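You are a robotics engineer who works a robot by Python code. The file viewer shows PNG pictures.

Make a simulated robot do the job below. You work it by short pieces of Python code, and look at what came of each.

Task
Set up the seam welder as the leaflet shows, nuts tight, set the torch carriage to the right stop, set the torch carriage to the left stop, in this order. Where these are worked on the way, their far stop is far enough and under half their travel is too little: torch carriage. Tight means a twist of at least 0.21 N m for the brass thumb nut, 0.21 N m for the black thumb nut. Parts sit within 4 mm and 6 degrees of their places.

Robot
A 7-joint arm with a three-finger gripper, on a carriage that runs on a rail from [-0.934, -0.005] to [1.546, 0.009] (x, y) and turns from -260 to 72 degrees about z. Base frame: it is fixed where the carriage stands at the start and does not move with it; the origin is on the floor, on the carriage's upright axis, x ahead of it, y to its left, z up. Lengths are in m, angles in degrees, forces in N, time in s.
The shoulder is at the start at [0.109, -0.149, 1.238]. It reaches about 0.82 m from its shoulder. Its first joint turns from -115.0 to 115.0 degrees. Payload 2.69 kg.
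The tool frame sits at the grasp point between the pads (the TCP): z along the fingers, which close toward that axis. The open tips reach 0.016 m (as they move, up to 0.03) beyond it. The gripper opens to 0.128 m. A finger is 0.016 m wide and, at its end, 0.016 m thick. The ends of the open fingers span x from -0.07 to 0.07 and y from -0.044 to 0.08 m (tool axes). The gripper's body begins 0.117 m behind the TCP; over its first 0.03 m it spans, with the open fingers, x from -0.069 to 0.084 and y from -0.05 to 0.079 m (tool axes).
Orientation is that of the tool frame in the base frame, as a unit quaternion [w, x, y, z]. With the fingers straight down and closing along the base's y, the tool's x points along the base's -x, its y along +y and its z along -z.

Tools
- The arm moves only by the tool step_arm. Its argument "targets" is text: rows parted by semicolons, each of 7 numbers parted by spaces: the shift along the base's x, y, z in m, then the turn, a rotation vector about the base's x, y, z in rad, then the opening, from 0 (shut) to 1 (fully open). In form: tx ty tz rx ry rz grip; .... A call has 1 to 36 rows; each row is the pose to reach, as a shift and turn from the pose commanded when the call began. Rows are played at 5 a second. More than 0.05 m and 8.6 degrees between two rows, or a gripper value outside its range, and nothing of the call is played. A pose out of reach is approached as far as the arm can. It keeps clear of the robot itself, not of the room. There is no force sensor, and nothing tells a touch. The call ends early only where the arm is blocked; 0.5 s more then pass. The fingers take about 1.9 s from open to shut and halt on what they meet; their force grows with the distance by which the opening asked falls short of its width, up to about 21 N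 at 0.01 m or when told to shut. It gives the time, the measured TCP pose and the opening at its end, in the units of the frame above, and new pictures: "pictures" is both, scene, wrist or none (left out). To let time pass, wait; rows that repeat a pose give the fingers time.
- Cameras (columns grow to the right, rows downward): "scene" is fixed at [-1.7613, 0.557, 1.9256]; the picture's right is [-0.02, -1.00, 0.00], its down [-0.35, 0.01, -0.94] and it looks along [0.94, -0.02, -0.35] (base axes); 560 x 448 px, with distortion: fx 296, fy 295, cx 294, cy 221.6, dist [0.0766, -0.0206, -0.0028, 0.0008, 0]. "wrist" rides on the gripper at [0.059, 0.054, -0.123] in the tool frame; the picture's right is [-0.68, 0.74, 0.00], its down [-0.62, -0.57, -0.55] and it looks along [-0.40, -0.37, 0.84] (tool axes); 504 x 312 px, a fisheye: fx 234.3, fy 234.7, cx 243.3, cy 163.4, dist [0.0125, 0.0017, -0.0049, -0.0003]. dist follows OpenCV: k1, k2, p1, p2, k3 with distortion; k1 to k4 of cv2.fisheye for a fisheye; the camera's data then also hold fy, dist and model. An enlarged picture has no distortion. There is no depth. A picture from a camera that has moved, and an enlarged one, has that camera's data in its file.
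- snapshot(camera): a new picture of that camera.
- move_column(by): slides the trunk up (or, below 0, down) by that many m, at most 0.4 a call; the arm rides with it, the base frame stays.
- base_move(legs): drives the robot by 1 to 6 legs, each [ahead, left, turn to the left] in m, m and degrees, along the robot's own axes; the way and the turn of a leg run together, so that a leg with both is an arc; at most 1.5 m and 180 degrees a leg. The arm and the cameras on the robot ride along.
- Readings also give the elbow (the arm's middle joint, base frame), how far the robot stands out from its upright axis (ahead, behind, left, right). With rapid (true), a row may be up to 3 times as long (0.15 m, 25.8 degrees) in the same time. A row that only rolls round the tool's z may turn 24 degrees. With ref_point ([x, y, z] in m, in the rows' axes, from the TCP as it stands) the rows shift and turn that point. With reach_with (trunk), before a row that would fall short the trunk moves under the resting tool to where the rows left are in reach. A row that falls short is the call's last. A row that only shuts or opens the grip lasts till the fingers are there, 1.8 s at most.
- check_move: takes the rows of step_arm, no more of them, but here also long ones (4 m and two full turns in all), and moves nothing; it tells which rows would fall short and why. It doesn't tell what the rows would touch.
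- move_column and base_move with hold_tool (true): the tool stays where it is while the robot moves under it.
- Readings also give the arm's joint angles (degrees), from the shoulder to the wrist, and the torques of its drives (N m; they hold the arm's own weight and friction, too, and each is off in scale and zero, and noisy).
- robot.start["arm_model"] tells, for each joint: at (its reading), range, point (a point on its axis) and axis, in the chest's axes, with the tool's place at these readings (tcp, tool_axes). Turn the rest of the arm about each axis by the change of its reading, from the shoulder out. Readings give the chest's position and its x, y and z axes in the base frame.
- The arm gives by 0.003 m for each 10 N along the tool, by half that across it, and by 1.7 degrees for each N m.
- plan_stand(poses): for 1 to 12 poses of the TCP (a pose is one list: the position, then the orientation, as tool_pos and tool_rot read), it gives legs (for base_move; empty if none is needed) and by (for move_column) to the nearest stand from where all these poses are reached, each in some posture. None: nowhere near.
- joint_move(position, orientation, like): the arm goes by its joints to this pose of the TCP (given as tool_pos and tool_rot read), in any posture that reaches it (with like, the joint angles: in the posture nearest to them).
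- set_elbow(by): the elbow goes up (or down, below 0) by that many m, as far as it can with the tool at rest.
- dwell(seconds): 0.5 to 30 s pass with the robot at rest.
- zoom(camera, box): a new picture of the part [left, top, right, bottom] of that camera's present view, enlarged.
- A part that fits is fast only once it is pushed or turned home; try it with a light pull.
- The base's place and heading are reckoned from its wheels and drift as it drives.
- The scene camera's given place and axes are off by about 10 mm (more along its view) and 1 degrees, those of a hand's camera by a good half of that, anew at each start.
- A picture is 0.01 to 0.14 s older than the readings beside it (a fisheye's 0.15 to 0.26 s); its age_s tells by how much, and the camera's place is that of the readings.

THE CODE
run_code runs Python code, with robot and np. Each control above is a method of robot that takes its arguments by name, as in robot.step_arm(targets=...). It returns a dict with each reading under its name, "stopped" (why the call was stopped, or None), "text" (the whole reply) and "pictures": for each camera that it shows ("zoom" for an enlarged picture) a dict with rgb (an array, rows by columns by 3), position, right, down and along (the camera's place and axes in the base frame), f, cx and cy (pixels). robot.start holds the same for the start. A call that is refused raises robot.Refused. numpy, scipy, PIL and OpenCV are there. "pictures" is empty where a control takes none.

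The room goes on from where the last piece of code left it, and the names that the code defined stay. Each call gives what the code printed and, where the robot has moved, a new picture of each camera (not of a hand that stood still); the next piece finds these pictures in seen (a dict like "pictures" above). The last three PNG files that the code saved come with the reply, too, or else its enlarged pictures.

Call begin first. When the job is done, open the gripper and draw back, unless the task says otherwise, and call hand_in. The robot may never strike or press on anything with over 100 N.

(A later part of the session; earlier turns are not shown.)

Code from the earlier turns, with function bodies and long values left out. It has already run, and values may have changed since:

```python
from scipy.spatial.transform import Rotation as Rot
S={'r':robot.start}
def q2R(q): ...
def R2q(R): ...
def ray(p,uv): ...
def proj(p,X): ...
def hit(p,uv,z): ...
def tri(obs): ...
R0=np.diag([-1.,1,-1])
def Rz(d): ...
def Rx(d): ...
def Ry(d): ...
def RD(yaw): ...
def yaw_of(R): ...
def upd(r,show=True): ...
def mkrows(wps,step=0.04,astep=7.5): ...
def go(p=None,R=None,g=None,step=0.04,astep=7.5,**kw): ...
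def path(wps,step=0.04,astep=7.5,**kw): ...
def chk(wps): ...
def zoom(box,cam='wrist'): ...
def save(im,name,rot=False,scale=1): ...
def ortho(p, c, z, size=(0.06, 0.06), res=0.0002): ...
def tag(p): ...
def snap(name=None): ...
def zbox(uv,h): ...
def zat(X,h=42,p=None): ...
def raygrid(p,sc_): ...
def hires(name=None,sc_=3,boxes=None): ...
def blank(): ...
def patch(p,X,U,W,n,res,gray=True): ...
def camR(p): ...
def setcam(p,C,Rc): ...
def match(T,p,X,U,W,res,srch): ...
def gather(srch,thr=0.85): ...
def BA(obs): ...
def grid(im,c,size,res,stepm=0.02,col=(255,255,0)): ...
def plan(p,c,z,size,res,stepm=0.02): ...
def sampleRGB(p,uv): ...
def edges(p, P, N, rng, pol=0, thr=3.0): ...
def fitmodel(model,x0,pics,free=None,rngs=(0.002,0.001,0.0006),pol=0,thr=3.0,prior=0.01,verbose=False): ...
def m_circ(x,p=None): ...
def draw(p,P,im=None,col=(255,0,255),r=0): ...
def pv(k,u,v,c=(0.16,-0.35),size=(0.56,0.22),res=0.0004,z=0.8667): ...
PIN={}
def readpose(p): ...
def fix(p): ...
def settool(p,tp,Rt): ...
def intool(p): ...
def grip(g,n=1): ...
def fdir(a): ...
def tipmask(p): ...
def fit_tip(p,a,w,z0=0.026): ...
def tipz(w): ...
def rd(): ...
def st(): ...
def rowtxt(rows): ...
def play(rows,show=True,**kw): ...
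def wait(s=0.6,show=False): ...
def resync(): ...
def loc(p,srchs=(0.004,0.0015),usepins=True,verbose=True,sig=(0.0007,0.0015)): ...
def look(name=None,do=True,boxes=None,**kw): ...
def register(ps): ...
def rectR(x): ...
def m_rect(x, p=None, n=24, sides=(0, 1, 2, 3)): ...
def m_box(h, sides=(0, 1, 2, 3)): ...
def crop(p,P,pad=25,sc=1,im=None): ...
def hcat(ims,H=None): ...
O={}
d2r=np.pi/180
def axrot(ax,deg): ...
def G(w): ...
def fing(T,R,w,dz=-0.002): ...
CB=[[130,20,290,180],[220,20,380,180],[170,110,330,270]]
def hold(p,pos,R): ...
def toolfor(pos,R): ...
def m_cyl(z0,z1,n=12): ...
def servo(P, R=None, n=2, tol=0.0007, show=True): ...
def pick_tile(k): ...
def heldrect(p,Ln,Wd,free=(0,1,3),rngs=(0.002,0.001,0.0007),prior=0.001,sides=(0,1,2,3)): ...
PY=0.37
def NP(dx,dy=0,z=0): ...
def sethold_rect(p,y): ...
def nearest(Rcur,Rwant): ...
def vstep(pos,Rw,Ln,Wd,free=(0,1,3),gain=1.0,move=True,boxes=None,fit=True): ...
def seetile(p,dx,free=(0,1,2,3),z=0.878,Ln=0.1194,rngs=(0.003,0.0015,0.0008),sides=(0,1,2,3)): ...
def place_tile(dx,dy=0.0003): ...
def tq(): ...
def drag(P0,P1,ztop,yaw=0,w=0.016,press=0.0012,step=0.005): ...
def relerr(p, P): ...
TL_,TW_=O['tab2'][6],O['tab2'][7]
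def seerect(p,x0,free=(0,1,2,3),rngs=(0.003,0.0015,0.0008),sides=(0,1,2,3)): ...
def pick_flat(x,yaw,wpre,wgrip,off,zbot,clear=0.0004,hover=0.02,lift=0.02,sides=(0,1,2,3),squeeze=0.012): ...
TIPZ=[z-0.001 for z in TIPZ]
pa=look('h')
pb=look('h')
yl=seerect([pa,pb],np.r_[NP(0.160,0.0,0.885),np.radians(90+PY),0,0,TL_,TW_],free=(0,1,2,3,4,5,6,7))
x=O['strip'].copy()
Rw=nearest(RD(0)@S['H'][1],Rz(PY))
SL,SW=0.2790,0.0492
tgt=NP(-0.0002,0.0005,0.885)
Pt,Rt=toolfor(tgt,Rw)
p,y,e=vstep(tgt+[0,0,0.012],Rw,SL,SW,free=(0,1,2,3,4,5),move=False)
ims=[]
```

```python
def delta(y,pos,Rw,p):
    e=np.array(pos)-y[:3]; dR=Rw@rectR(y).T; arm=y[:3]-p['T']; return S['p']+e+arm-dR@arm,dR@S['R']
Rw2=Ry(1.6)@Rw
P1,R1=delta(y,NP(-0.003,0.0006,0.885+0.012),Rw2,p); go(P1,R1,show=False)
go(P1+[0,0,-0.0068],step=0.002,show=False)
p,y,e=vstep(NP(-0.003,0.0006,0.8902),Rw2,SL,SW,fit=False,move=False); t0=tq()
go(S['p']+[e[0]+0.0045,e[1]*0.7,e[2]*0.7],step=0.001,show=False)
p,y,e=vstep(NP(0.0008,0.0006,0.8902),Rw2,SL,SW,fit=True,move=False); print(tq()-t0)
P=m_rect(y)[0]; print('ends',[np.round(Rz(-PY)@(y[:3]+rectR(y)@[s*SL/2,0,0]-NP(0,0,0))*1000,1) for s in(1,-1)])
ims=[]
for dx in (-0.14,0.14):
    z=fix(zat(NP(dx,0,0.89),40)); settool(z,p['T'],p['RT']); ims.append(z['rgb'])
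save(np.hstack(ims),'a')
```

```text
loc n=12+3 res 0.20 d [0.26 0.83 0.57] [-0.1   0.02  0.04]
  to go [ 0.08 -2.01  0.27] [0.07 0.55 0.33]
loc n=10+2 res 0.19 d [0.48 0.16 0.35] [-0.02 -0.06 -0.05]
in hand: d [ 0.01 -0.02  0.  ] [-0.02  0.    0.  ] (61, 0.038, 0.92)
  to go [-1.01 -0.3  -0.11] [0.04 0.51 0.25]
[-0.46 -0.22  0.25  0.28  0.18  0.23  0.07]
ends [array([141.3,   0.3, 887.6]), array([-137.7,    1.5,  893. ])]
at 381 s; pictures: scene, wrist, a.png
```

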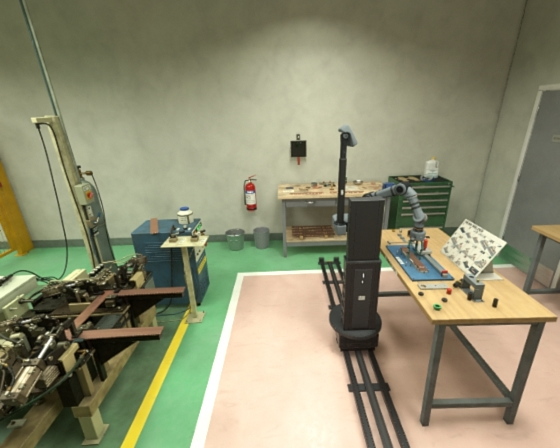

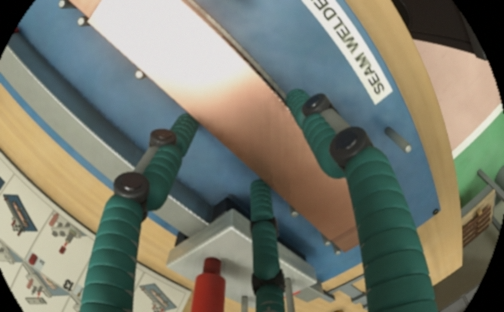

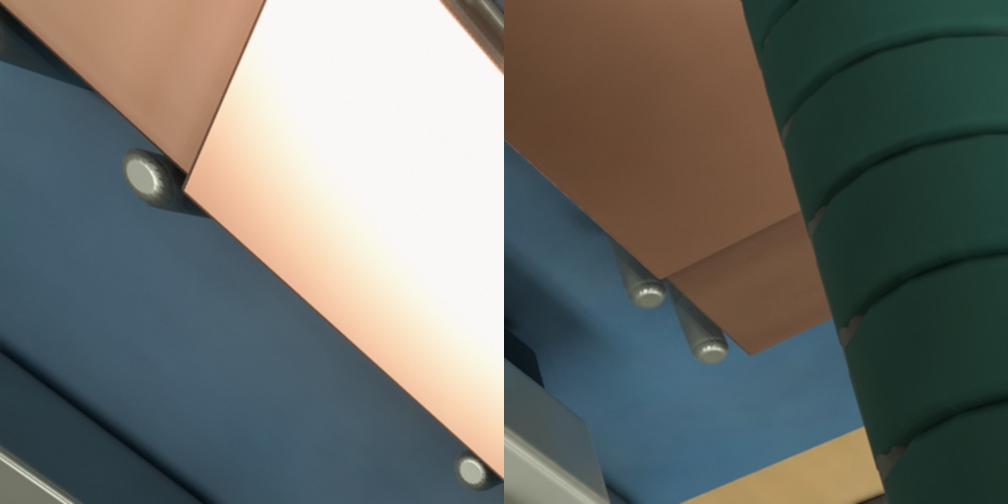

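```python
P1,R1=delta(y,NP(0.0008,0.0003,0.8865),Rw,p); go(P1,R1,step=0.001,show=False)
p,y,e=vstep(NP(0.0003,0.0002,0.885),Rw,SL,SW,fit=True,move=False); print(tq()-t0)
print('ends',[np.round(Rz(-PY)@(y[:3]+rectR(y)@[s*SL/2,0,0]-NP(0,0,0))*1000,1) for s in(1,-1)])
P1,R1=delta(y,NP(0.0003,0.0002,0.8853),Rw,p); go(P1,R1,step=0.001,show=False)
p,y,e=vstep(NP(0.0003,0.0002,0.885),Rw,SL,SW,fit=True,move=False); print(tq()-t0)
if abs(e[2])<0.0013:
    for w in (0.068,0.074,0.082): grip(G(w),2)
    go(S['p']+[0,0,0.04],step=0.01,show=False)
    go(NP(0,0.02,1.0),Rx(-15)@RD(-47.7),G(0.128),show=False); wait(); p=look('h')
    y=seerect(p,np.r_[NP(0,0,0.885),np.radians(PY),0,0,SL,SW],free=(0,1,3))
    save(p['rgb'][0:450,200:1350],'a')
```

```text
loc n=10+2 res 0.17 d [-0.13  0.72  0.55] [-0.01  0.02  0.  ]
in hand: d [-0.13  0.01  0.  ] [0.01 0.   0.  ] (57, 0.065, 0.67)
  to go [-1.19  0.09 -1.33] [-0.04 -0.4  -0.06]
[-0.47  0.17 -0.31  0.22 -0.12 -0.12  0.03]
ends [array([141. ,   0.2, 885.3]), array([-138. ,   -0. ,  887.3])]
loc n=10+2 res 0.15 d [ 0.03  1.59 -0.13] [ 0.05 -0.02 -0.06]
in hand: d [ 0.01 -0.    0.  ] [0. 0. 0.] (63, 0.095, 0.62)
  to go [ 0.44 -0.33 -0.52] [ 0.1   0.08 -0.06]
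[-0.08  0.09 -0.36  0.26  0.03  0.04  0.01]
loc n=28+6 res 0.14 d [0.74 1.49 0.25] [-0.08  0.02 -0.11]
part at dx -0.7 dy -0.1 z 885.0 yaw 0.08 [0. 0.] [0.279  0.0492] (66, 0.045, 0.85)
at 391 s; pictures: scene, wrist, a.png
```

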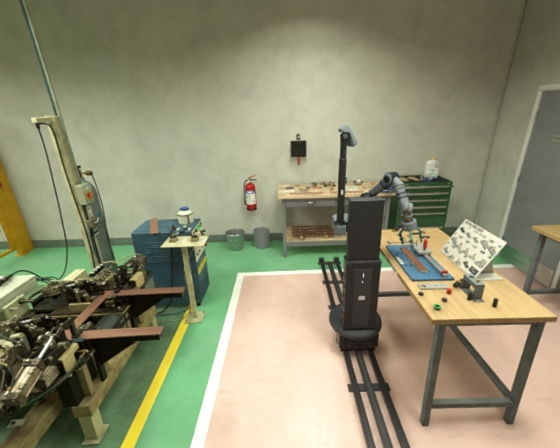

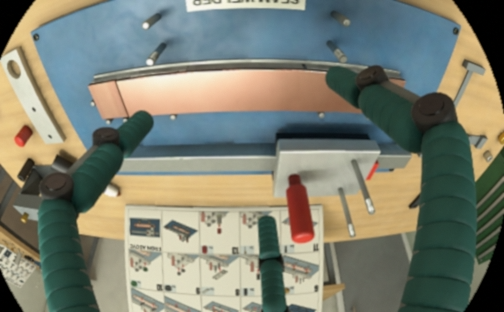

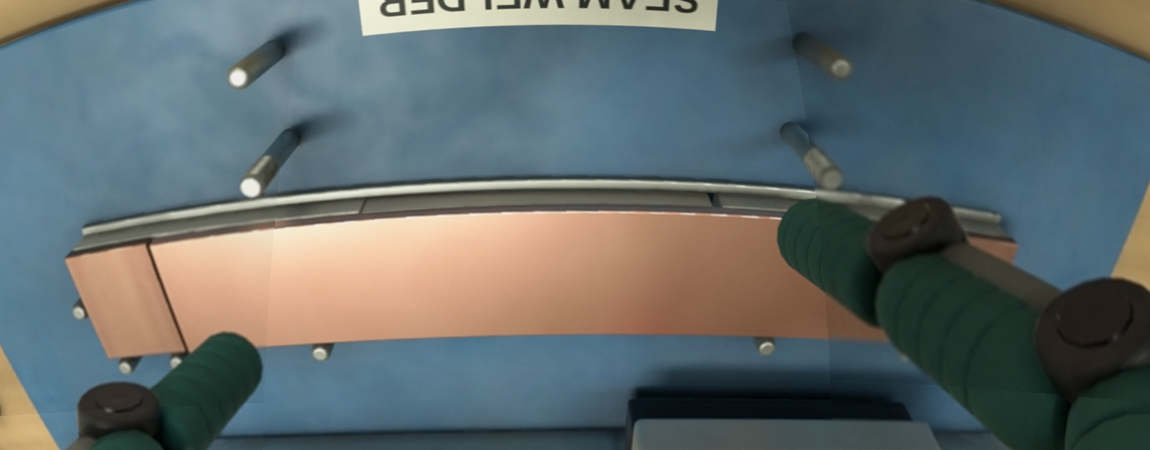

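```python
def basemove(dx):
    r=robot.base_move(legs=[[dx,0,0]]); upd(r,False); wait(); 
    Rc=S['R']; resync(); dy=Rot.from_matrix(S['R']@Rc.T).as_rotvec()[2]; S['R']=Rot.from_rotvec([0,0,dy]).as_matrix()@Rc
    print(S['r']['robot x, y, heading'],r['stopped'])
def rereg(poses):
    ps=[]
    for pp,RR in poses:
        go(pp,RR,show=False); wait(); p=look('h',srchs=(0.012,0.004,0.0015),sig=(0.005,0.01)); ps.append(p)
    register(ps)
    dp=np.mean([p['T']-p['cp'] for p in ps],0); dr=np.mean([Rot.from_matrix(p['RT']@p['cR'].T).as_rotvec() for p in ps],0); print('cmd offset',dp*1000,np.degrees(dr))
    S['p']=S['p']+dp; S['R']=Rot.from_rotvec(dr).as_matrix()@S['R']; return ps
go((0.2,-0.36,1.08),RD(-47.7),show=False)
basemove(0.17)
ps=rereg([((0.30,-0.35,1.06),RD(-75)),((0.18,-0.33,1.04),Rx(5)@RD(-47.7)),((0.09,-0.33,1.03),RD(-35))])
path([((0.40,-0.36,1.06),RD(-47.7)),((0.62,-0.52,0.98),Rx(8)@RD(-47.7))],show=False); wait(show=True); g0=look('g0')
go((0.66,-0.58,0.97),RD(-125),show=False); wait(show=True); g1=look('g1')
go((0.63,-0.56,0.97),RD(20),show=False); wait(show=True); g2=look('g2')
save(np.hstack([plan(q,(0.65,-0.55),0.86,(0.22,0.32),0.0005) for q in(g0,g1,g2)]),'a')
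```

```text
[0.4649, 0.0, 0.0] None
loc n=25+6 res 0.10 d [-0.18  0.15 -0.35] [ 0.09  0.05 -0.02]
loc n=22+7 res 0.14 d [-0.72 -0.27  0.61] [-0.04 -0.09  0.03]
loc n=26+7 res 0.14 d [-0.03  0.96 -0.7 ] [-0.    0.03 -0.03]
register rot [ 0.0173 -0.005   0.0216] b [-0.9461 -0.2602 -0.146 ] sd [0.2999 0.5061 0.5555]
cmd offset [ 1.8475  0.2126 -0.646 ] [ 0.2993  0.061  -0.0031]
t=406 pos [ 0.6192 -0.5194  0.9821] err [-0.8  0.6  2.1] [-0.5 -0.  -0.2] yaw -47.6 w 0.1278 J [ 42  51  54  76 -19  67 -63] 
loc: too few 2
t=410 pos [ 0.6577 -0.5798  0.97  ] err [-2.3  0.2  0. ] [0.2 0.2 0.2] yaw -124.8 w 0.1278 J [ 36  54  64  57 -19  69  17] 
loc: too few 0
t=415 pos [ 0.6289 -0.5596  0.9713] err [-1.1  0.4  1.3] [-0.1 -0.1 -0.1] yaw 19.9 w 0.1278 J [  47   44   54   79  -14   54 -125] 
loc: too few 0
at 415 s; pictures: scene, wrist, a.png
```

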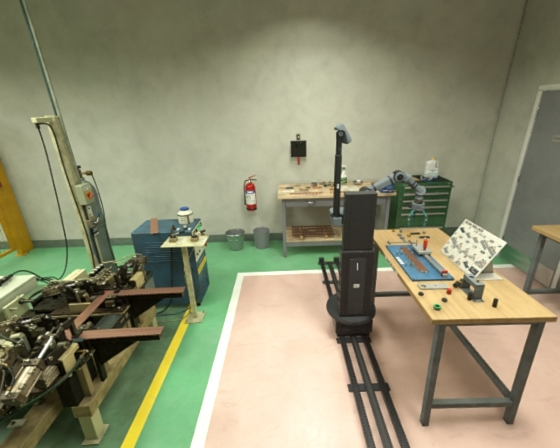

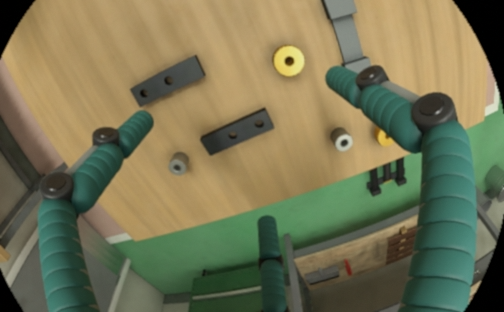

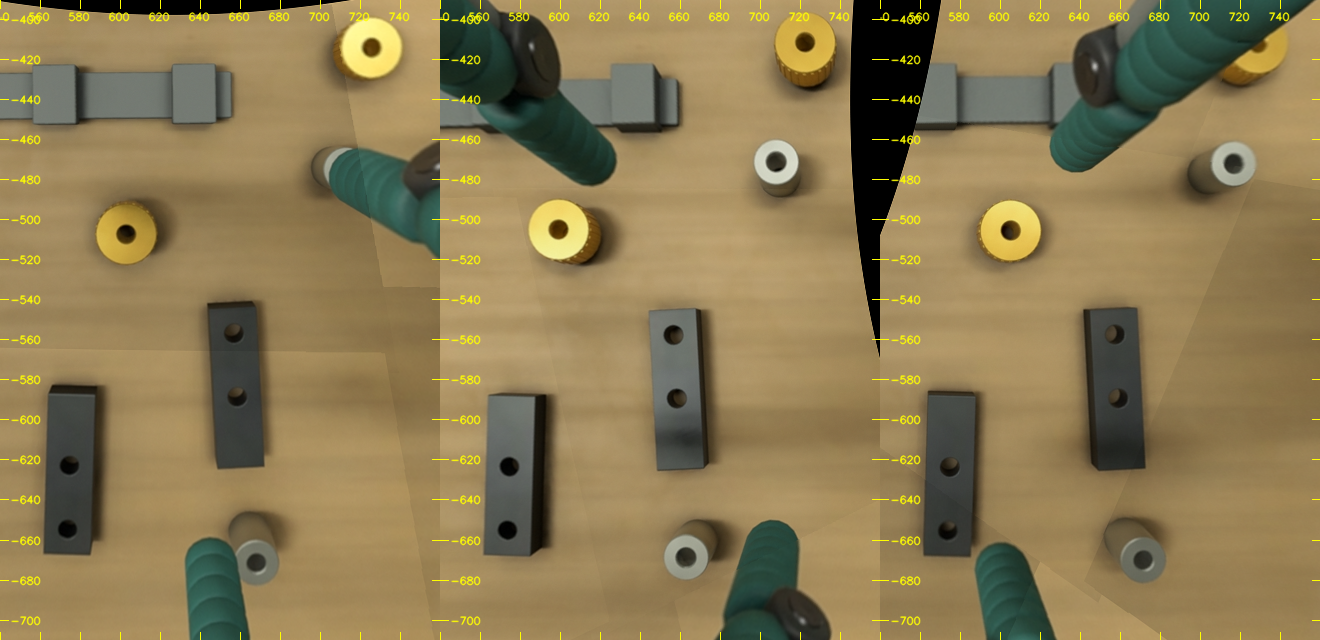

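```python
GG=[g0,g1,g2]
for k,c in dict(sp1=(0.7095,-0.474,0.869,0.0045),sp2=(0.665,-0.663,0.869,0.0045),bn1=(0.7225,-0.415,0.866,0.0045),bn2=(0.603,-0.506,0.866,0.0045),sA1=(0.657,-0.557,0.860,0.0045),sA2=(0.6585,-0.589,0.860,0.0045),sB1=(0.5738,-0.655,0.86,0.0045),sB2=(0.5748,-0.623,0.86,0.0045)).items():
    O[k]=fitmodel(m_circ,c,GG,pol=1,rngs=(0.003,0.0015,0.0008)); print(k,O[k],fitmodel.info,end=' ')
    if k[:2] in('sp','bn'): print('outer',fitmodel(m_circ,np.r_[O[k][:3],0.015 if k[0]=='b' else 0.0105],GG,free=[3],rngs=(0.0015,0.001))[3],fitmodel.info,end='')
    print()
for k,c in dict(sA=(0.658,-0.585,92.3),sB=(0.5745,-0.627,-91.5)).items():
    O[k]=fitmodel(m_rect,[c[0],c[1],0.860,c[2]*d2r,0,0,0.080,0.024],GG,free=[0,1,2,3,6,7],rngs=(0.002,0.0012,0.0008)); print(k,O[k],np.degrees(O[k][3]),fitmodel.info)
ims=[]
for k in ('sp2','bn1','sA2'):
    z=fix(zat(O[k][:3],24)); ims.append(z['rgb'])
save(np.hstack(ims),'a',scale=0.8)
```

```text
sp1 [ 0.7093 -0.475   0.871   0.0047] (105, 0.114, 0.73) outer 0.010448452393387334 (114, 0.2, 0.5)
sp2 [ 0.6662 -0.6636  0.8705  0.0046] (131, 0.204, 0.5) outer 0.010638142678450492 (124, 0.291, 0.39)
bn1 [ 0.723  -0.4151  0.8664  0.0046] (121, 0.107, 0.69) outer 0.014523012474023099 (118, 0.179, 0.53)
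bn2 [ 0.6038 -0.5061  0.8677  0.0048] (144, 0.181, 0.51) outer 0.014456568505476209 (144, 0.153, 0.56)
sA1 [ 0.657  -0.5572  0.8604  0.0049] (124, 0.14, 0.62) 
sA2 [ 0.6587 -0.5891  0.8605  0.0049] (117, 0.105, 0.72) 
sB1 [ 0.5738 -0.6551  0.8601  0.0047] (135, 0.107, 0.7) 
sB2 [ 0.5748 -0.6233  0.8601  0.0048] (140, 0.163, 0.59) 
sA [ 0.6583 -0.5848  0.859   1.6241  0.      0.      0.0811  0.0248] 93.05475964581628 (240, 0.064, 0.69)
sB [ 0.5746 -0.6275  0.86   -1.5991  0.      0.      0.0811  0.0236] -91.62273357204624 (263, 0.073, 0.65)
at 415 s; pictures: a.png
```

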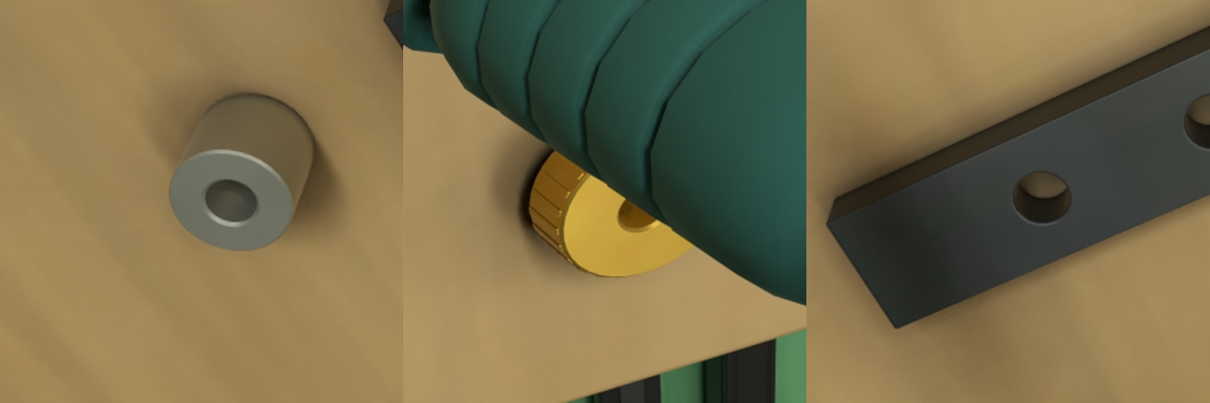

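```python
CS=[[185,60,305,180],[200,100,290,190]]
def m_arc(a0,a1,n=32):
    th=np.radians(np.linspace(a0,a1,n)); N=np.stack([np.cos(th),np.sin(th),0*th],1); T=np.stack([-np.sin(th),np.cos(th),0*th],1)
    return lambda x,p=None:(x[:3]+N*x[3],N,T)
def pick_round(c,w,zbot,tiph,yaw,pol=1,pre=0.012,hover=0.012,lift=0.025,squeeze=0.012):
    R=RD(yaw); zt=zbot+tiph+tipz(w); zh=c[2]+hover+tipz(w+pre)
    go(np.r_[c[:2],zh+0.02],R,G(w+pre),show=False); grip(G(w+pre)); go(np.r_[c[:2],zh],step=0.01,show=False)
    wait(); p=look('h',do=False,boxes=CS); y=fitmodel(m_circ,c,[p],free=[0,1],pol=pol,rngs=(0.004,0.002,0.0008)); print('seen',np.round((y[:2]-c[:2])*1000,1),fitmodel.info)
    zm=max(zt+0.002,c[2]-0.002+tipz(w+pre))
    go(S['p']+relerr(p,np.r_[y[:2],zm]),step=0.005,show=False); wait()
    p=look('h',do=False,boxes=CS); y=fitmodel(m_circ,y,[p],free=[0,1],pol=pol,rngs=(0.003,0.0015,0.0008)); e=relerr(p,np.r_[y[:2],zt]); print('e',np.round(e*1000,1),fitmodel.info)
    go(S['p']+e*[0.7,0.7,1],step=0.004,show=False); wait(show=True)
    grip(G(w+0.002)); grip(G(max(w-squeeze,0)),3); wait(show=True); z1=rd()[0][2]
    go(S['p']+[0,0,lift],step=0.006,show=False); wait()
    p=look('h',do=False,boxes=CS); S['H']=(np.array([0,0,z1-c[2]]),R0.copy()); S['Hr']=c[3]
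    y=heldround(p,pol); return p,y
def heldround(p,pol=1,rngs=(0.002,0.001,0.0006),free=(0,1)):
    x0=np.r_[p['T']+p['RT']@S['H'][0],S['Hr']]
    y=fitmodel(m_circ,x0,[p],free=list(free),pol=pol,rngs=rngs); print('in hand',np.round(p['RT'].T@(y[:3]-p['T'])*1000,2),y[3].round(4),fitmodel.info); return y
def show_c(p,P,name='a',box=(600,280,880,560),sc=2):
    im=draw(p,P)[box[1]:box[3],box[0]:box[2]]; save(im,name,scale=sc); return im
p,y=pick_round(O['sp2'],0.022,0.850,0.003,-47.7)
show_c(p,m_circ(y)[0]);
```

```text
seen [ 1.4 -0.2] (42, 0.188, 0.52)
e [  1.8  -0.9 -22.8] (43, 0.104, 0.7)
t=423 pos [ 0.6661 -0.6593  0.8886] err [-4.4  6.3 14.8] [-0.5 -0.3 -0.1] yaw -47.8 w 0.0344 J [ 78   0  93  15 -24  85 -55] 
t=426 pos [ 0.6669 -0.66    0.8897] err [-3.6  5.6 15.9] [-0.5 -0.3 -0.1] yaw -47.8 w 0.0217 J [ 78   0  93  15 -24  85 -55] 
in hand [ 0.65  0.72 19.2 ] 0.0046 (28, 0.075, 0.89)
at 428 s; pictures: scene, wrist, a.png
```

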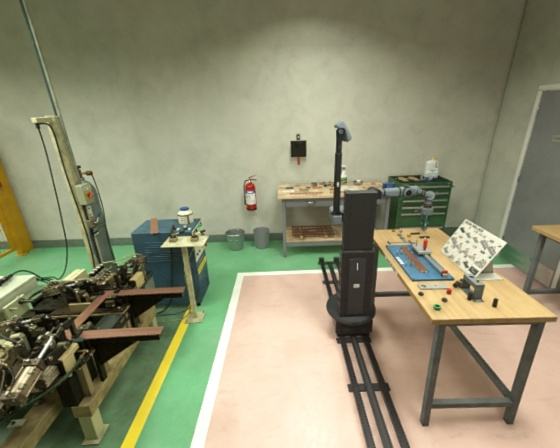

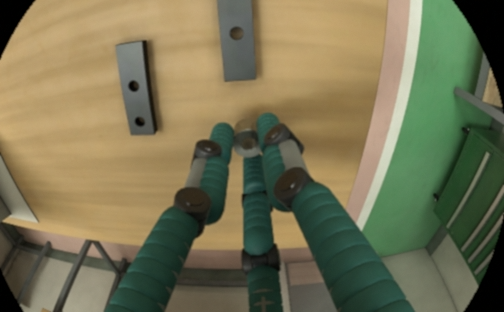

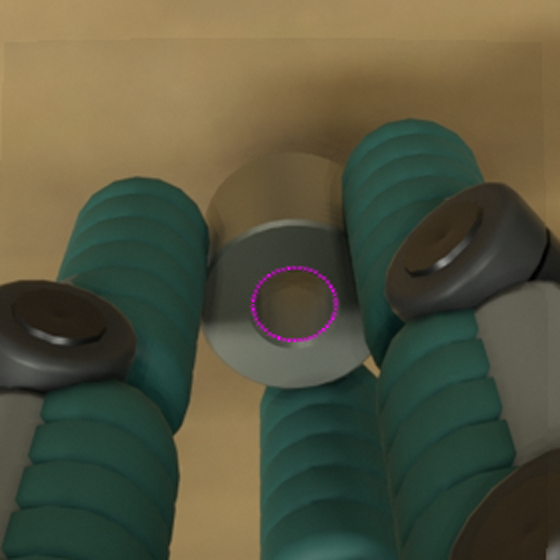

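```python
st(); print(S['r']['text'][:300])
go(S['p']+[-0.02,0.10,0.06],show=False); wait(show=True)
def axial(p,r,z0,pol=0,rngs=(0.002,0.001,0.0006),arc=(0,360),free=(2,),x0=(0,0)):
    q=intool(p); x=fitmodel(m_arc(*arc),[x0[0],x0[1],z0,r],[q],free=list(free),pol=pol,rngs=rngs); return x,fitmodel.info
p=look('h',do=False,boxes=CS)
print(axial(p,0.0046,0.018,1)); print(axial(p,0.0046,0.018,1,free=(0,1,3)))
xt=axial(p,0.0107,0.018,0,arc=(170,280)); print('top far arc',xt)
xb=axial(p,0.011,0.038,0,arc=(-10,90)); print('bottom near arc',xb)
q=intool(p); show_c(q,np.vstack([m_circ(xt[0])[0],m_circ(xb[0])[0]]));
```

```text
t=428 pos [ 0.666  -0.6595  0.9158] err [-4.5  6.1 17. ] [-0.5 -0.3 -0.1] yaw -47.8 w 0.0217 J [ 80  -2  84  29 -22  78 -52] 
time: 427.6
tool_pos: [0.6667, -0.6595, 0.9158]
tool_rot: [0.004, 0.405, 0.914, -0.003]
gripper_width: 0.0217
joint angles: [79.8, -2.2, 84.0, 29.4, -22.0, 78.0, -51.9]
joint torques: [0.86, 0.09, -18.74, -5.94, -0.11, -0.13, -0.09]
elbow: [0.6172, -0.4344, 1.2545]
trunk travel left (down, up): [-0.
t=429 pos [ 0.6427 -0.5588  0.9746] err [-7.8  6.8 15.8] [-0.5 -0.3 -0.1] yaw -47.8 w 0.0217 J [ 93 -20  52  89 -12  45 -37] 
(array([0.    , 0.    , 0.0207, 0.0046]), (18, 0.061, 0.67))
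(array([0.0011, 0.0005, 0.018 , 0.0048]), (23, 0.117, 0.65))
top far arc (array([0.    , 0.    , 0.0203, 0.0107]), (32, 0.066, 1.0))
bottom near arc (array([0.    , 0.    , 0.0395, 0.011 ]), (27, 0.009, 1.0))
at 429 s; pictures: scene, wrist, a.png
```

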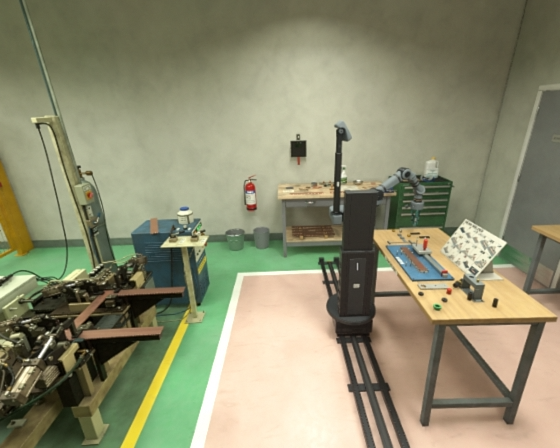

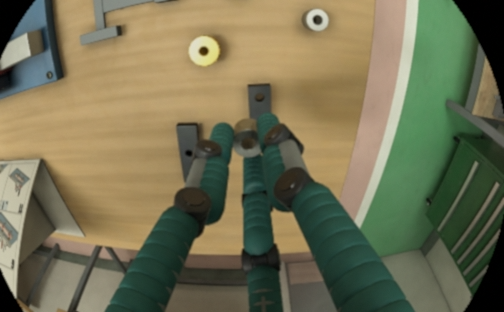

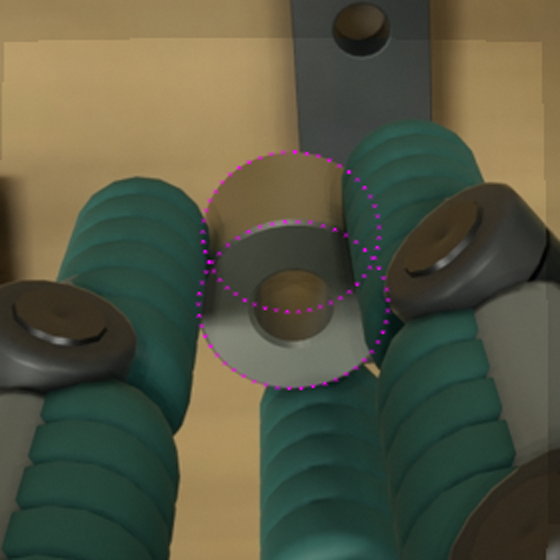

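```python
resync(); S['R']=Rot.from_rotvec(np.radians([-0.4,-0.15,-0.1])).as_matrix()@RD(-47.7)
def align(tgt,zb,gap,tol=0.00045,n=5,pin=None,Rwant=None,boxes=None,off=(0,0)):
    # bring the point (off,zb) of the tool to gap above tgt
    for i in range(n):
        wait(); p=look('h',verbose=False,boxes=boxes)
        t=np.array(tgt[:3],float)
        if pin is not None:
            try:
                x=fitmodel(m_circ,pin,[p],free=[0,1],pol=-1,thr=6,rngs=(0.0015,0.0007))
                if fitmodel.info[0]>36 and fitmodel.info[2]>0.7: t[:2]+=x[:2]-pin[:2]; print('  pin seen',np.round((x[:2]-pin[:2])*1000,2),end='')
            except Exception: pass
        b=p['T']+p['RT']@[off[0],off[1],zb]; e=t+[0,0,gap]-b; tilt=np.degrees(np.cross(p['RT'][:,2],[0,0,-1.]))
        print('  align',np.round(e*1000,2),'tilt',np.round(tilt[:2],2))
        if np.hypot(*e[:2])<tol and abs(e[2])<0.0012: break
        if i==n-1: break
        dR=np.eye(3) if np.abs(tilt).max()<0.5 else Rot.from_rotvec(np.radians(tilt)*0.8).as_matrix()
        arm=b-p['T']; g_=1.0 if i==0 else 0.8
        go(S['p']+e*g_+arm-dR@arm,dR@S['R'],step=0.003,show=False)
    return p,e
def down(d,step=0.0015,lat=(0,0)):
    z0=rd()[0][2]; t0=tq(); go(S['p']+[lat[0],lat[1],-d],step=step,show=False); wait(); dz=z0-rd()[0][2]
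    print('  down %.1f of %.1f, lag %.1f'%(dz*1000,d*1000,(rd()[0][2]-S['p'][2])*1000),'dtq',np.round(tq()-t0,2)); return dz,tq()-t0
def over(tgt,zb,yaw,via,gap=0.012):
    R=RD(yaw); P=np.r_[tgt[:2],tgt[2]+gap+zb]
    path(via+[(np.r_[P[:2],max(P[2]+0.02,via[-1][0][2])],R),(P,R,None,0.012)],step=0.035,show=False)
zb=0.0395
over(PIN['heelR'],zb,-47.7+47.7-120,[(np.r_[0.5,-0.36,1.0],RD(-80)),(np.r_[0.25,-0.30,0.99],RD(-120))]); st()
p,e=align(PIN['heelR'],zb,0.010,pin=PIN['heelR'],n=2)
p,e=align(PIN['heelR'],zb,0.002)
save(p['rgb'][100:700,400:1150],'a')
```

```text
t=437 pos [ 0.0772 -0.2739  0.9512] err [ 5.2 -1.2  0.6] [ 0.   0.4 -0.1] yaw -120.1 w 0.0213 J [ 91  74  61  74 -14  53 -59] 
  align [-5.28  0.46 -2.7 ] tilt [ 0.11 -0.35]
  align [ 0.58  0.16 -0.21] tilt [ 0.11 -0.39]
  align [ 0.53  0.12 -8.04] tilt [ 0.12 -0.39]
  align [0.31 0.15 0.05] tilt [ 0.09 -0.39]
at 441 s; pictures: scene, wrist, a.png
```

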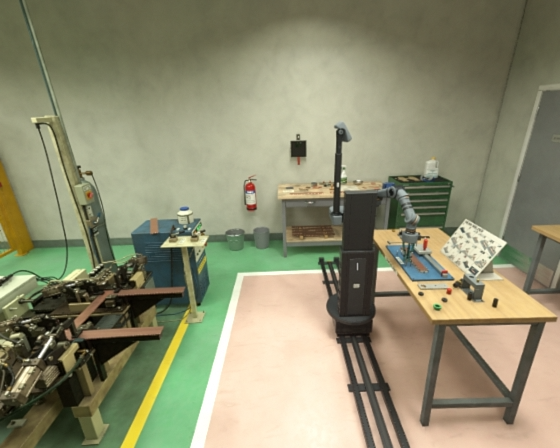

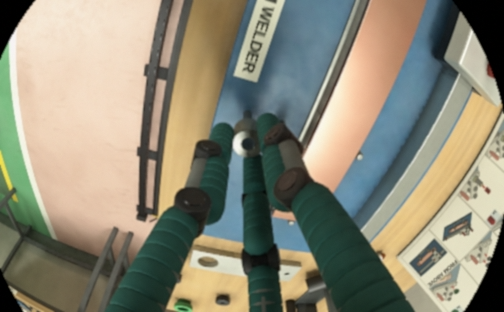

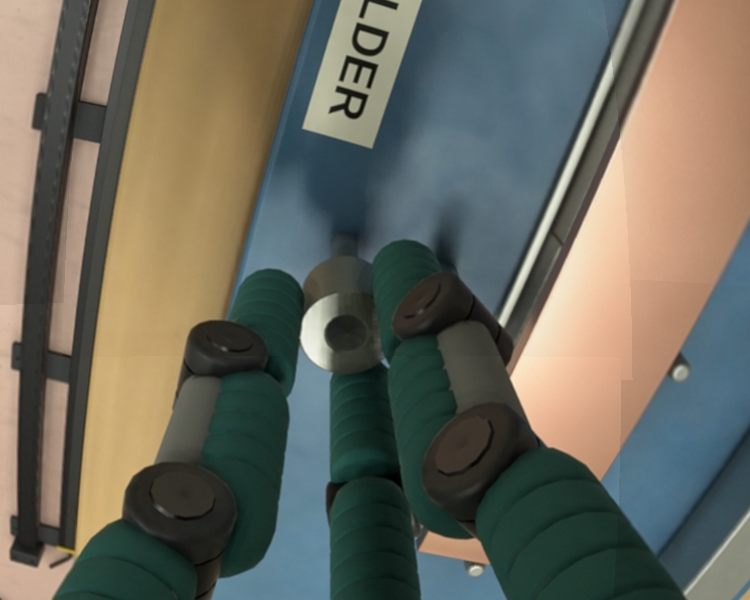

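```python
S['p']=S['p']+np.array([0.004,-0.0005,0])
dz,dt=down(0.007)
if dz>0.0055:
    dz,dt=down(0.015,0.003)
    dz,dt=down(rd()[0][2]-(0.866+zb)-0.0005,0.003)
    st(); print('bottom at',rd()[0][2]-zb)
p=look('h',verbose=False); print(p['T']+p['RT']@[0,0,zb])
save(p['rgb'][250:650,550:950],'a')
```

```text
down 5.5 of 7.0, lag 2.8 dtq [-0.05  0.05  0.1   0.01 -0.01 -0.11  0.04]
  down 16.2 of 15.0, lag 1.6 dtq [-0.01  0.12 -0.21  0.02  0.04  0.03 -0.01]
  down 13.6 of 13.4, lag 1.4 dtq [-0.09  0.13 -0.02  0.12 -0.03  0.03 -0.01]
t=446 pos [ 0.0717 -0.2726  0.9058] err [0.4 0.  1.4] [ 0.   0.4 -0.1] yaw -120.1 w 0.0213 J [ 92  73  67  70 -13  50 -58] 
bottom at 0.8663000000000001
[ 0.0714 -0.2727  0.867 ]
at 446 s; pictures: scene, wrist, a.png
```

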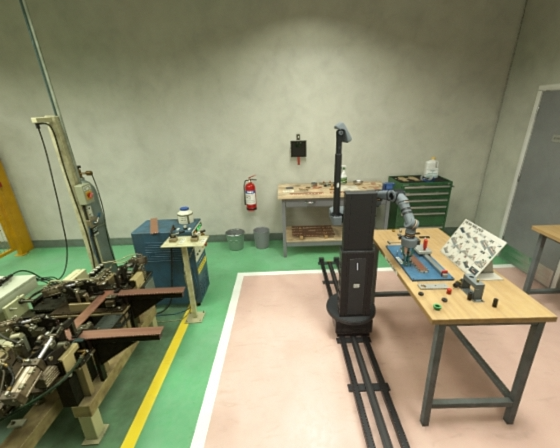

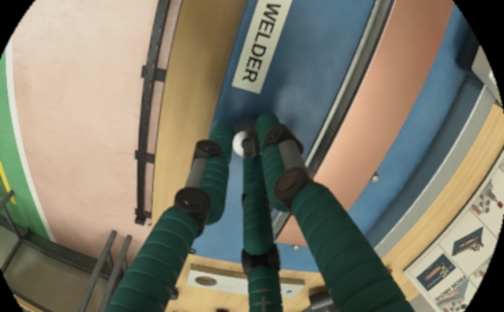

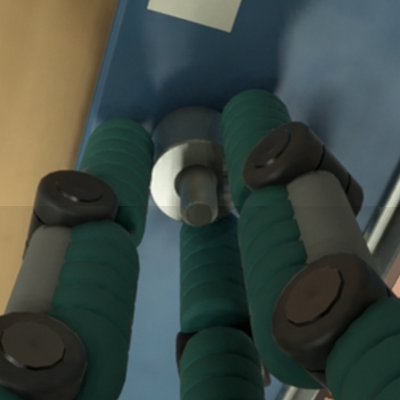

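```python
go(S['p']+[0,0,-0.0007],show=False); grip(G(0.024),2); grip(G(0.032)); go(S['p']+[0,0,0.05],step=0.012,show=False)
path([(np.r_[S['p'][:2],0.99],None),(np.r_[0.45,-0.34,0.99],RD(-90)),(np.r_[0.70,-0.47,0.96],RD(-60))],show=False); st()
p,y=pick_round(O['sp1'],0.022,0.850,0.006,-60)
xt=axial(p,0.0107,S['H'][0][2],0,arc=(170,280)); print('top',xt); zb=xt[0][2]+0.0192
over(PIN['heelL'],zb,-120,[(np.r_[S['p'][:2],0.98],None),(np.r_[0.45,-0.32,0.99],RD(-120))]); st()
p,e=align(PIN['heelL'],zb,0.010,pin=PIN['heelL'],n=2)
p,e=align(PIN['heelL'],zb,0.002)
save(p['rgb'][250:650,550:950],'a')
```

```text
t=454 pos [ 0.6977 -0.4697  0.9603] err [-2.3  0.3  0.3] [-0.1  0.3  0.2] yaw -59.8 w 0.0317 J [ 27  58  50  96 -11  40 -35] 
seen [0.1 1.8] (48, 0.109, 0.62)
e [  0.6   0.5 -13. ] (48, 0.133, 0.62)
t=460 pos [ 0.7104 -0.4728  0.8854] err [-1.  -1.7  0.5] [-0.1  0.3  0.2] yaw -59.8 w 0.034 J [ 27  56  62  91  -9  31 -31] 
t=462 pos [ 0.7104 -0.4728  0.8853] err [-1.  -1.7  0.4] [-0.1  0.3  0.2] yaw -59.8 w 0.0212 J [ 27  56  62  91  -9  31 -31] 
in hand [ 1.25  0.62 14.33] 0.0047 (44, 0.086, 0.64)
top (array([0.    , 0.    , 0.0165, 0.0107]), (32, 0.049, 1.0))
t=469 pos [ 0.2409 -0.2715  0.947 ] err [-0.8  0.1  0.5] [-0.1  0.4 -0.1] yaw -120.1 w 0.0212 J [ 62  98  49 102  -8  33 -47] 
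  align [ 0.84  0.47 -1.92] tilt [ 0.09 -0.39]
  align [ 0.04 -0.37 -0.52] tilt [ 0.09 -0.37]
  align [ 0.08 -0.3  -8.6 ] tilt [ 0.09 -0.36]
  align [ 0.63  0.35 -1.42] tilt [ 0.09 -0.38]
  align [-0.73  0.52  0.32] tilt [ 0.08 -0.36]
  align [ 0.33 -0.56  0.49] tilt [ 0.09 -0.34]
  align [ 0.19 -0.51 -0.34] tilt [ 0.09 -0.37]
at 476 s; pictures: scene, wrist, a.png
```

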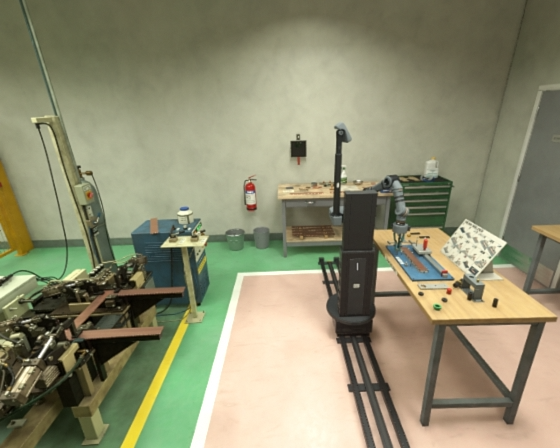

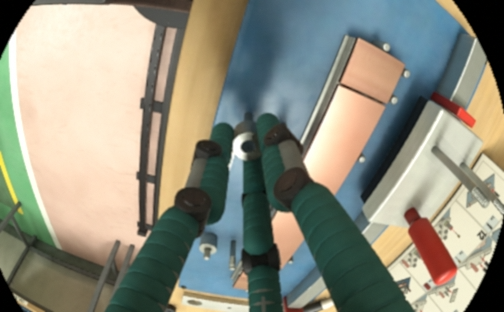

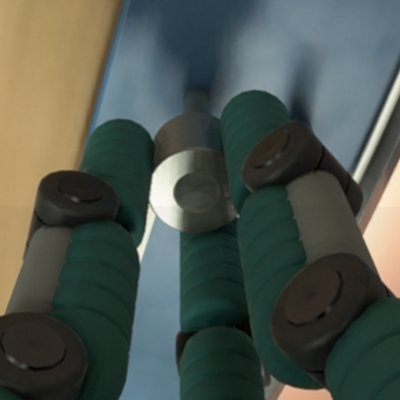

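```python
dz,dt=down(0.007,lat=(0.0001,-0.0003))
assert dz>0.005 and abs(dt[2])<0.8
dz,dt=down(0.015,0.003); dz,dt=down(rd()[0][2]-(0.866+zb)-0.0002,0.003); print('bottom at',rd()[0][2]-zb)
grip(G(0.024),2); grip(G(0.032)); go(S['p']+[0,0,0.05],step=0.012,show=False)
x=O['sA'].copy(); x[2]=0.860; x[6:8]=0.0805,0.0238
yaw=np.degrees(x[3])-180
path([(np.r_[S['p'][:2],0.99],None),(np.r_[0.48,-0.34,0.99],RD(-90),G(0.05)),(np.r_[0.65,-0.58,0.95],RD(yaw))],show=False); st()
y=pick_flat(x,yaw,0.050,0.0373,-RD(yaw)[:2,1]*0.0078,0.850,clear=0.0015,hover=0.025)
print(S['H'])
```

```text
down 7.0 of 7.0, lag 1.9 dtq [-1.03 -0.56  0.95  1.34  0.16  0.65 -0.02]
Traceback (most recent call last):
  File "code72", line 3, in <module>
    assert dz>0.005 and abs(dt[2])<0.8
           ^^^^^^^^^^^^^^^^^^^^^^^^^^^
AssertionError
at 478 s; pictures: scene, wrist
```

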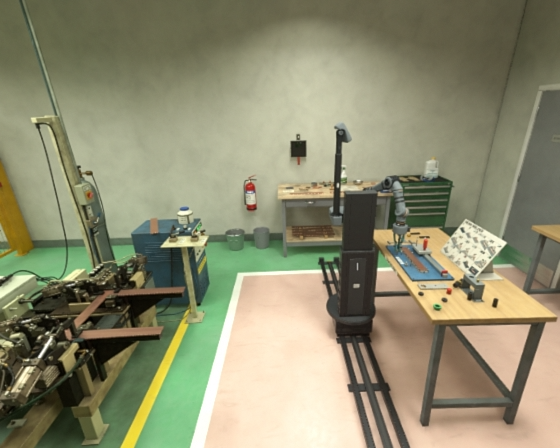

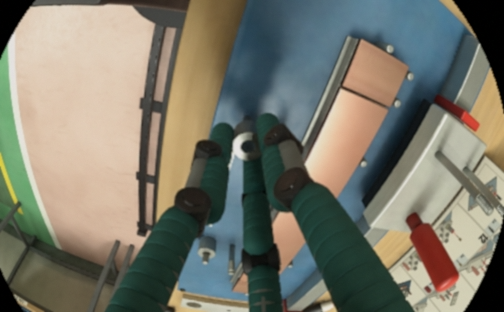

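```python
AM=robot.start['arm_model']
def fk(J):
    R=np.eye(3);t=np.zeros(3);axs=[];pts=[]
    for i in range(7):
        a=R@np.array(AM['axis'][i]); a/=np.linalg.norm(a); c=R@np.array(AM['point'][i])+t; axs.append(a);pts.append(c)
        Q=Rot.from_rotvec(a*np.radians(J[i]-AM['at'][i])).as_matrix(); R=Q@R; t=Q@(t-c)+c
    return np.array(axs),np.array(pts),R@np.array(AM['tcp'])+t,R@np.array(AM['tool_axes']).T
def force(dt,zb=0.03):
    a,c,tp,Rt=fk(S['r']['joint angles']); P=tp+Rt[:,2]*zb
    Jv=np.cross(a,P-c); w=1/np.array([0.2,0.15,0.25,0.15,0.06,0.06,0.04])
    A=np.c_[Jv,a@Rt[:,2]]
    f=np.linalg.lstsq(A*w[:,None],-np.array(dt)*w,rcond=None)[0]
    return np.round(f,2)   # force on the tool (N, base axes), and twist about the tool's z
print(force(dt))
def down(d,step=0.0015,lat=(0,0),t0=None):
    z0=rd()[0][2]; t0=tq() if t0 is None else t0; go(S['p']+[lat[0],lat[1],-d],step=step,show=False); wait(); dz=z0-rd()[0][2]; f=force(tq()-t0)
    print('  down %.1f of %.1f, lag %.1f'%(dz*1000,d*1000,(rd()[0][2]-S['p'][2])*1000),'F',f); return dz,f
tfree=tq()-dt
p=look('h',verbose=False); print(p['T']+p['RT']@[0,0,zb]-PIN['heelL'][:3]); print(axial(p,0.0107,zb-0.0192,0,arc=(170,280)))
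save(p['rgb'][250:650,550:950],'a')
```

```text
[-2.75  0.5   0.45  0.03]
[ 0.0006 -0.0003 -0.0044]
(array([0.    , 0.    , 0.0165, 0.0107]), (30, 0.055, 1.0))
at 478 s; pictures: a.png
```

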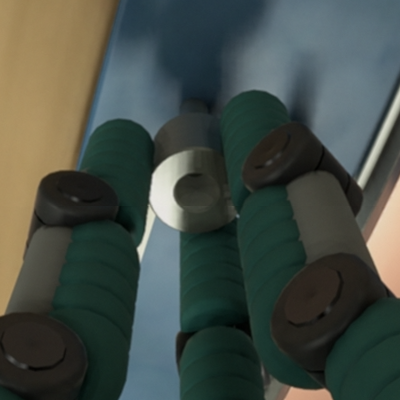

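```python
dz,f=down(0.015,0.003,lat=(-0.0006,0),t0=tfree); assert f[2]<6
dz,f=down(rd()[0][2]-(0.866+zb)-0.0002,0.003,t0=tfree); print('bottom at',rd()[0][2]-zb)
grip(G(0.024),2); grip(G(0.032)); go(S['p']+[0,0,0.05],step=0.012,show=False)
x=O['sA'].copy(); x[2]=0.860; x[6:8]=0.0805,0.0238
yaw=np.degrees(x[3])-180
path([(np.r_[S['p'][:2],0.99],None),(np.r_[0.48,-0.34,0.99],RD(-90),G(0.05)),(np.r_[0.65,-0.58,0.95],RD(yaw))],show=False); st()
y=pick_flat(x,yaw,0.050,0.0373,-RD(yaw)[:2,1]*0.0078,0.850,clear=0.0015,hover=0.025)
print(S['H'])
```

```text
down 15.8 of 15.0, lag 1.1 F [-0.37  0.22 -0.44  0.04]
  down 11.4 of 12.7, lag 2.4 F [-0.36  0.   -0.22  0.02]
bottom at 0.8674919623558248
t=489 pos [ 0.6518 -0.578   0.9496] err [ 1.8  2.  -0.4] [ 0.5  0.2 -0.1] yaw -87.1 w 0.0504 J [ 46  42  62  68 -16  58 -16] 
seen [0.6 0.9] -0.0 (75, 0.047, 0.68)
e [ -0.2   0.4 -16.2] (78, 0.08, 0.65)
t=494 pos [ 0.6491 -0.5852  0.8823] err [-2.6 -1.2  1.9] [-0.2  0.2 -0.1] yaw -87.1 w 0.0504 J [ 47  41  73  63 -14  51 -14] 
dtq [-0.21 -0.08  0.1  -0.05  0.    0.    0.03]
t=496 pos [ 0.6508 -0.5837  0.8802] err [-0.9  0.4  1.1] [-0.2  0.2 -0.1] yaw -87.1 w 0.0504 J [ 47  41  73  63 -14  51 -14] 
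dtq [-0.15 -0.16 -0.03  0.02  0.   -0.02  0.03]
t=498 pos [ 0.6509 -0.5837  0.8802] err [-0.8  0.4  1.1] [-0.2  0.2 -0.1] yaw -87.1 w 0.0372 J [ 47  41  73  63 -14  51 -14] 
held [0.0005 0.0069 0.0202] (59, 0.02, 0.85)
t=500 pos [ 0.6515 -0.5852  0.8997] err [-0.2 -1.1  0.6] [-0.1  0.2 -0.1] yaw -87.1 w 0.0372 J [ 47  41  70  65 -14  53 -14] 
in hand: d [-0.05 -0.05 -0.18] [-0.01  0.    0.  ] (59, 0.024, 0.85)
(array([0.0004, 0.0068, 0.0204]), array([[ 1.    , -0.0017, -0.0018],
       [-0.0017, -1.    , -0.002 ],
       [-0.0018,  0.002 , -1.    ]]))
at 500 s; pictures: scene, wrist, a.png
```

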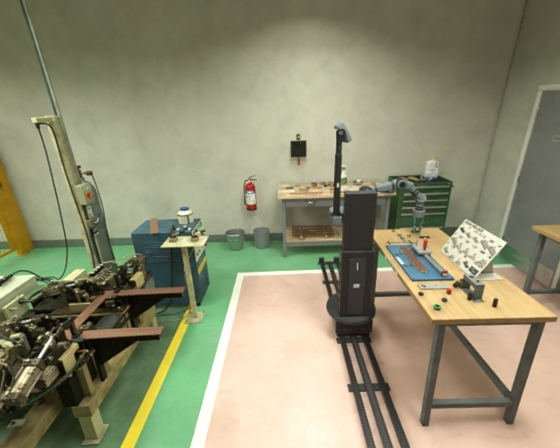

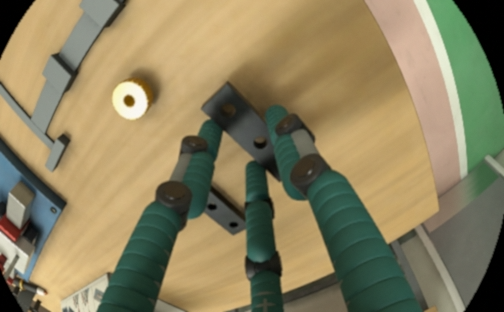

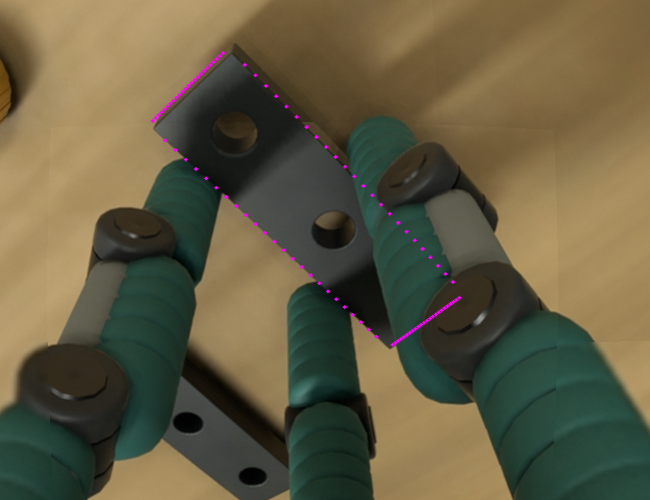

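```python
def holes_in_hand(p,guess,r=0.0048,free=(0,2),pol=1):
    out=[]
    for g in guess:
        x=fitmodel(m_circ,np.r_[g,r],[intool(p)],free=list(free),pol=pol,thr=1.0,rngs=(0.0015,0.001,0.0005)); print('  hole',np.round(x*1000,2),fitmodel.info); out.append(x[:3])
    print('  spacing %.2f'%(np.linalg.norm(out[0]-out[1])*1000)); return out
def align2(h,t,gap,tol=0.0005,n=5):
    # h: two tool-frame points (hole bottoms), t: their targets; h[0] enters first
    for i in range(n):
        wait(); p=look('h',verbose=False)
        b=[p['T']+p['RT']@k for k in h]; e=np.array(t[0][:3])+[0,0,gap]-b[0]
        a=np.arctan2(*(np.array(t[1][:2])-t[0][:2])[::-1])-np.arctan2(*(b[1]-b[0])[1::-1]); a=(a+np.pi)%(2*np.pi)-np.pi
        tilt=np.degrees(np.cross(p['RT'][:,2],[0,0,-1.]))
        print('  align',np.round(e*1000,2),'2nd',np.round((np.array(t[1][:2])-b[1][:2])*1000,2),'yaw %.2f'%np.degrees(a),'tilt',np.round(tilt[:2],2))
        if np.hypot(*e[:2])<tol and abs(e[2])<0.0012 and abs(a)*np.linalg.norm(h[1]-h[0])<0.0005: break
        if i==n-1: break
        g_=1.0 if i==0 else 0.75
        rv=np.array([0,0,a*g_ if abs(a)*np.linalg.norm(h[1]-h[0])>0.0003 else 0])+(0 if np.abs(tilt).max()<0.5 else np.radians(tilt)*0.8)
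        dR=Rot.from_rotvec(rv).as_matrix(); arm=b[0]-p['T']
        go(S['p']+e*g_+arm-dR@arm,dR@S['R'],step=0.003,show=False)
    return p,e
p=fix(S['last']); p=look('h',do=False,boxes=CB+CS)
hc=S['H'][0]; ax_=S['H'][1][:,0]
hs=holes_in_hand(p,[hc-ax_*0.0043,hc+ax_*0.0277])
holes_in_hand(p,[hc-ax_*0.0043,hc+ax_*0.0277],free=(0,1))
def strap_over(hs,stud,heel,yaw0,via):
    hb=[k+[0,0,0.010] for k in hs]
    v=RD(yaw0)@(hb[1]-hb[0]); a=np.arctan2(*(heel[:2]-stud[:2])[::-1])-np.arctan2(v[1],v[0]); R=RD(yaw0+np.degrees((a+np.pi)%(2*np.pi)-np.pi))
    P=stud[:3]+[0,0,0.012]-R@hb[0]; print(yaw_of(R))
    path(via+[(np.r_[P[:2],0.99],R),(P,R,None,0.012)],step=0.035,show=False); st(); return hb
hb=strap_over(hs,PIN['studR'],PIN['heelR'],-90,[(np.r_[S['p'][:2],0.98],None),(np.r_[0.5,-0.34,0.99],None),(np.r_[0.25,-0.31,0.99],None)])
p,e=align2(hb,[PIN['studR'],PIN['heelR']],0.002)
save(p['rgb'][150:650,500:1000],'a')
```

```text
hole [-4.6   6.82 19.51  4.8 ] (47, 0.169, 0.55)
  hole [26.89  6.77 19.92  4.8 ] (30, 0.099, 0.67)
  spacing 31.49
  hole [-4.98  6.53 20.37  4.8 ] (46, 0.2, 0.5)
  hole [26.72  6.64 20.31  4.8 ] (28, 0.075, 0.68)
  spacing 31.70
-89.65976519037541
t=506 pos [ 0.0634 -0.3013  0.9502] err [-2.  -1.2  0.6] [ 0.1  0.6 -0.2] yaw -89.8 w 0.0372 J [ 94  68  63  67 -16  57 -87] 
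  align [  0.54  -0.02 -10.68] 2nd [0.53 0.47] yaw 0.01 tilt [-0.06 -0.51]
  align [-1.16 -0.02  0.17] 2nd [-1.17  0.47] yaw 0.01 tilt [-0.07 -0.02]
  align [-0.07 -0.02 -0.47] 2nd [-0.07  0.48] yaw -0.00 tilt [-0.08 -0.02]
at 510 s; pictures: scene, wrist, a.png
```

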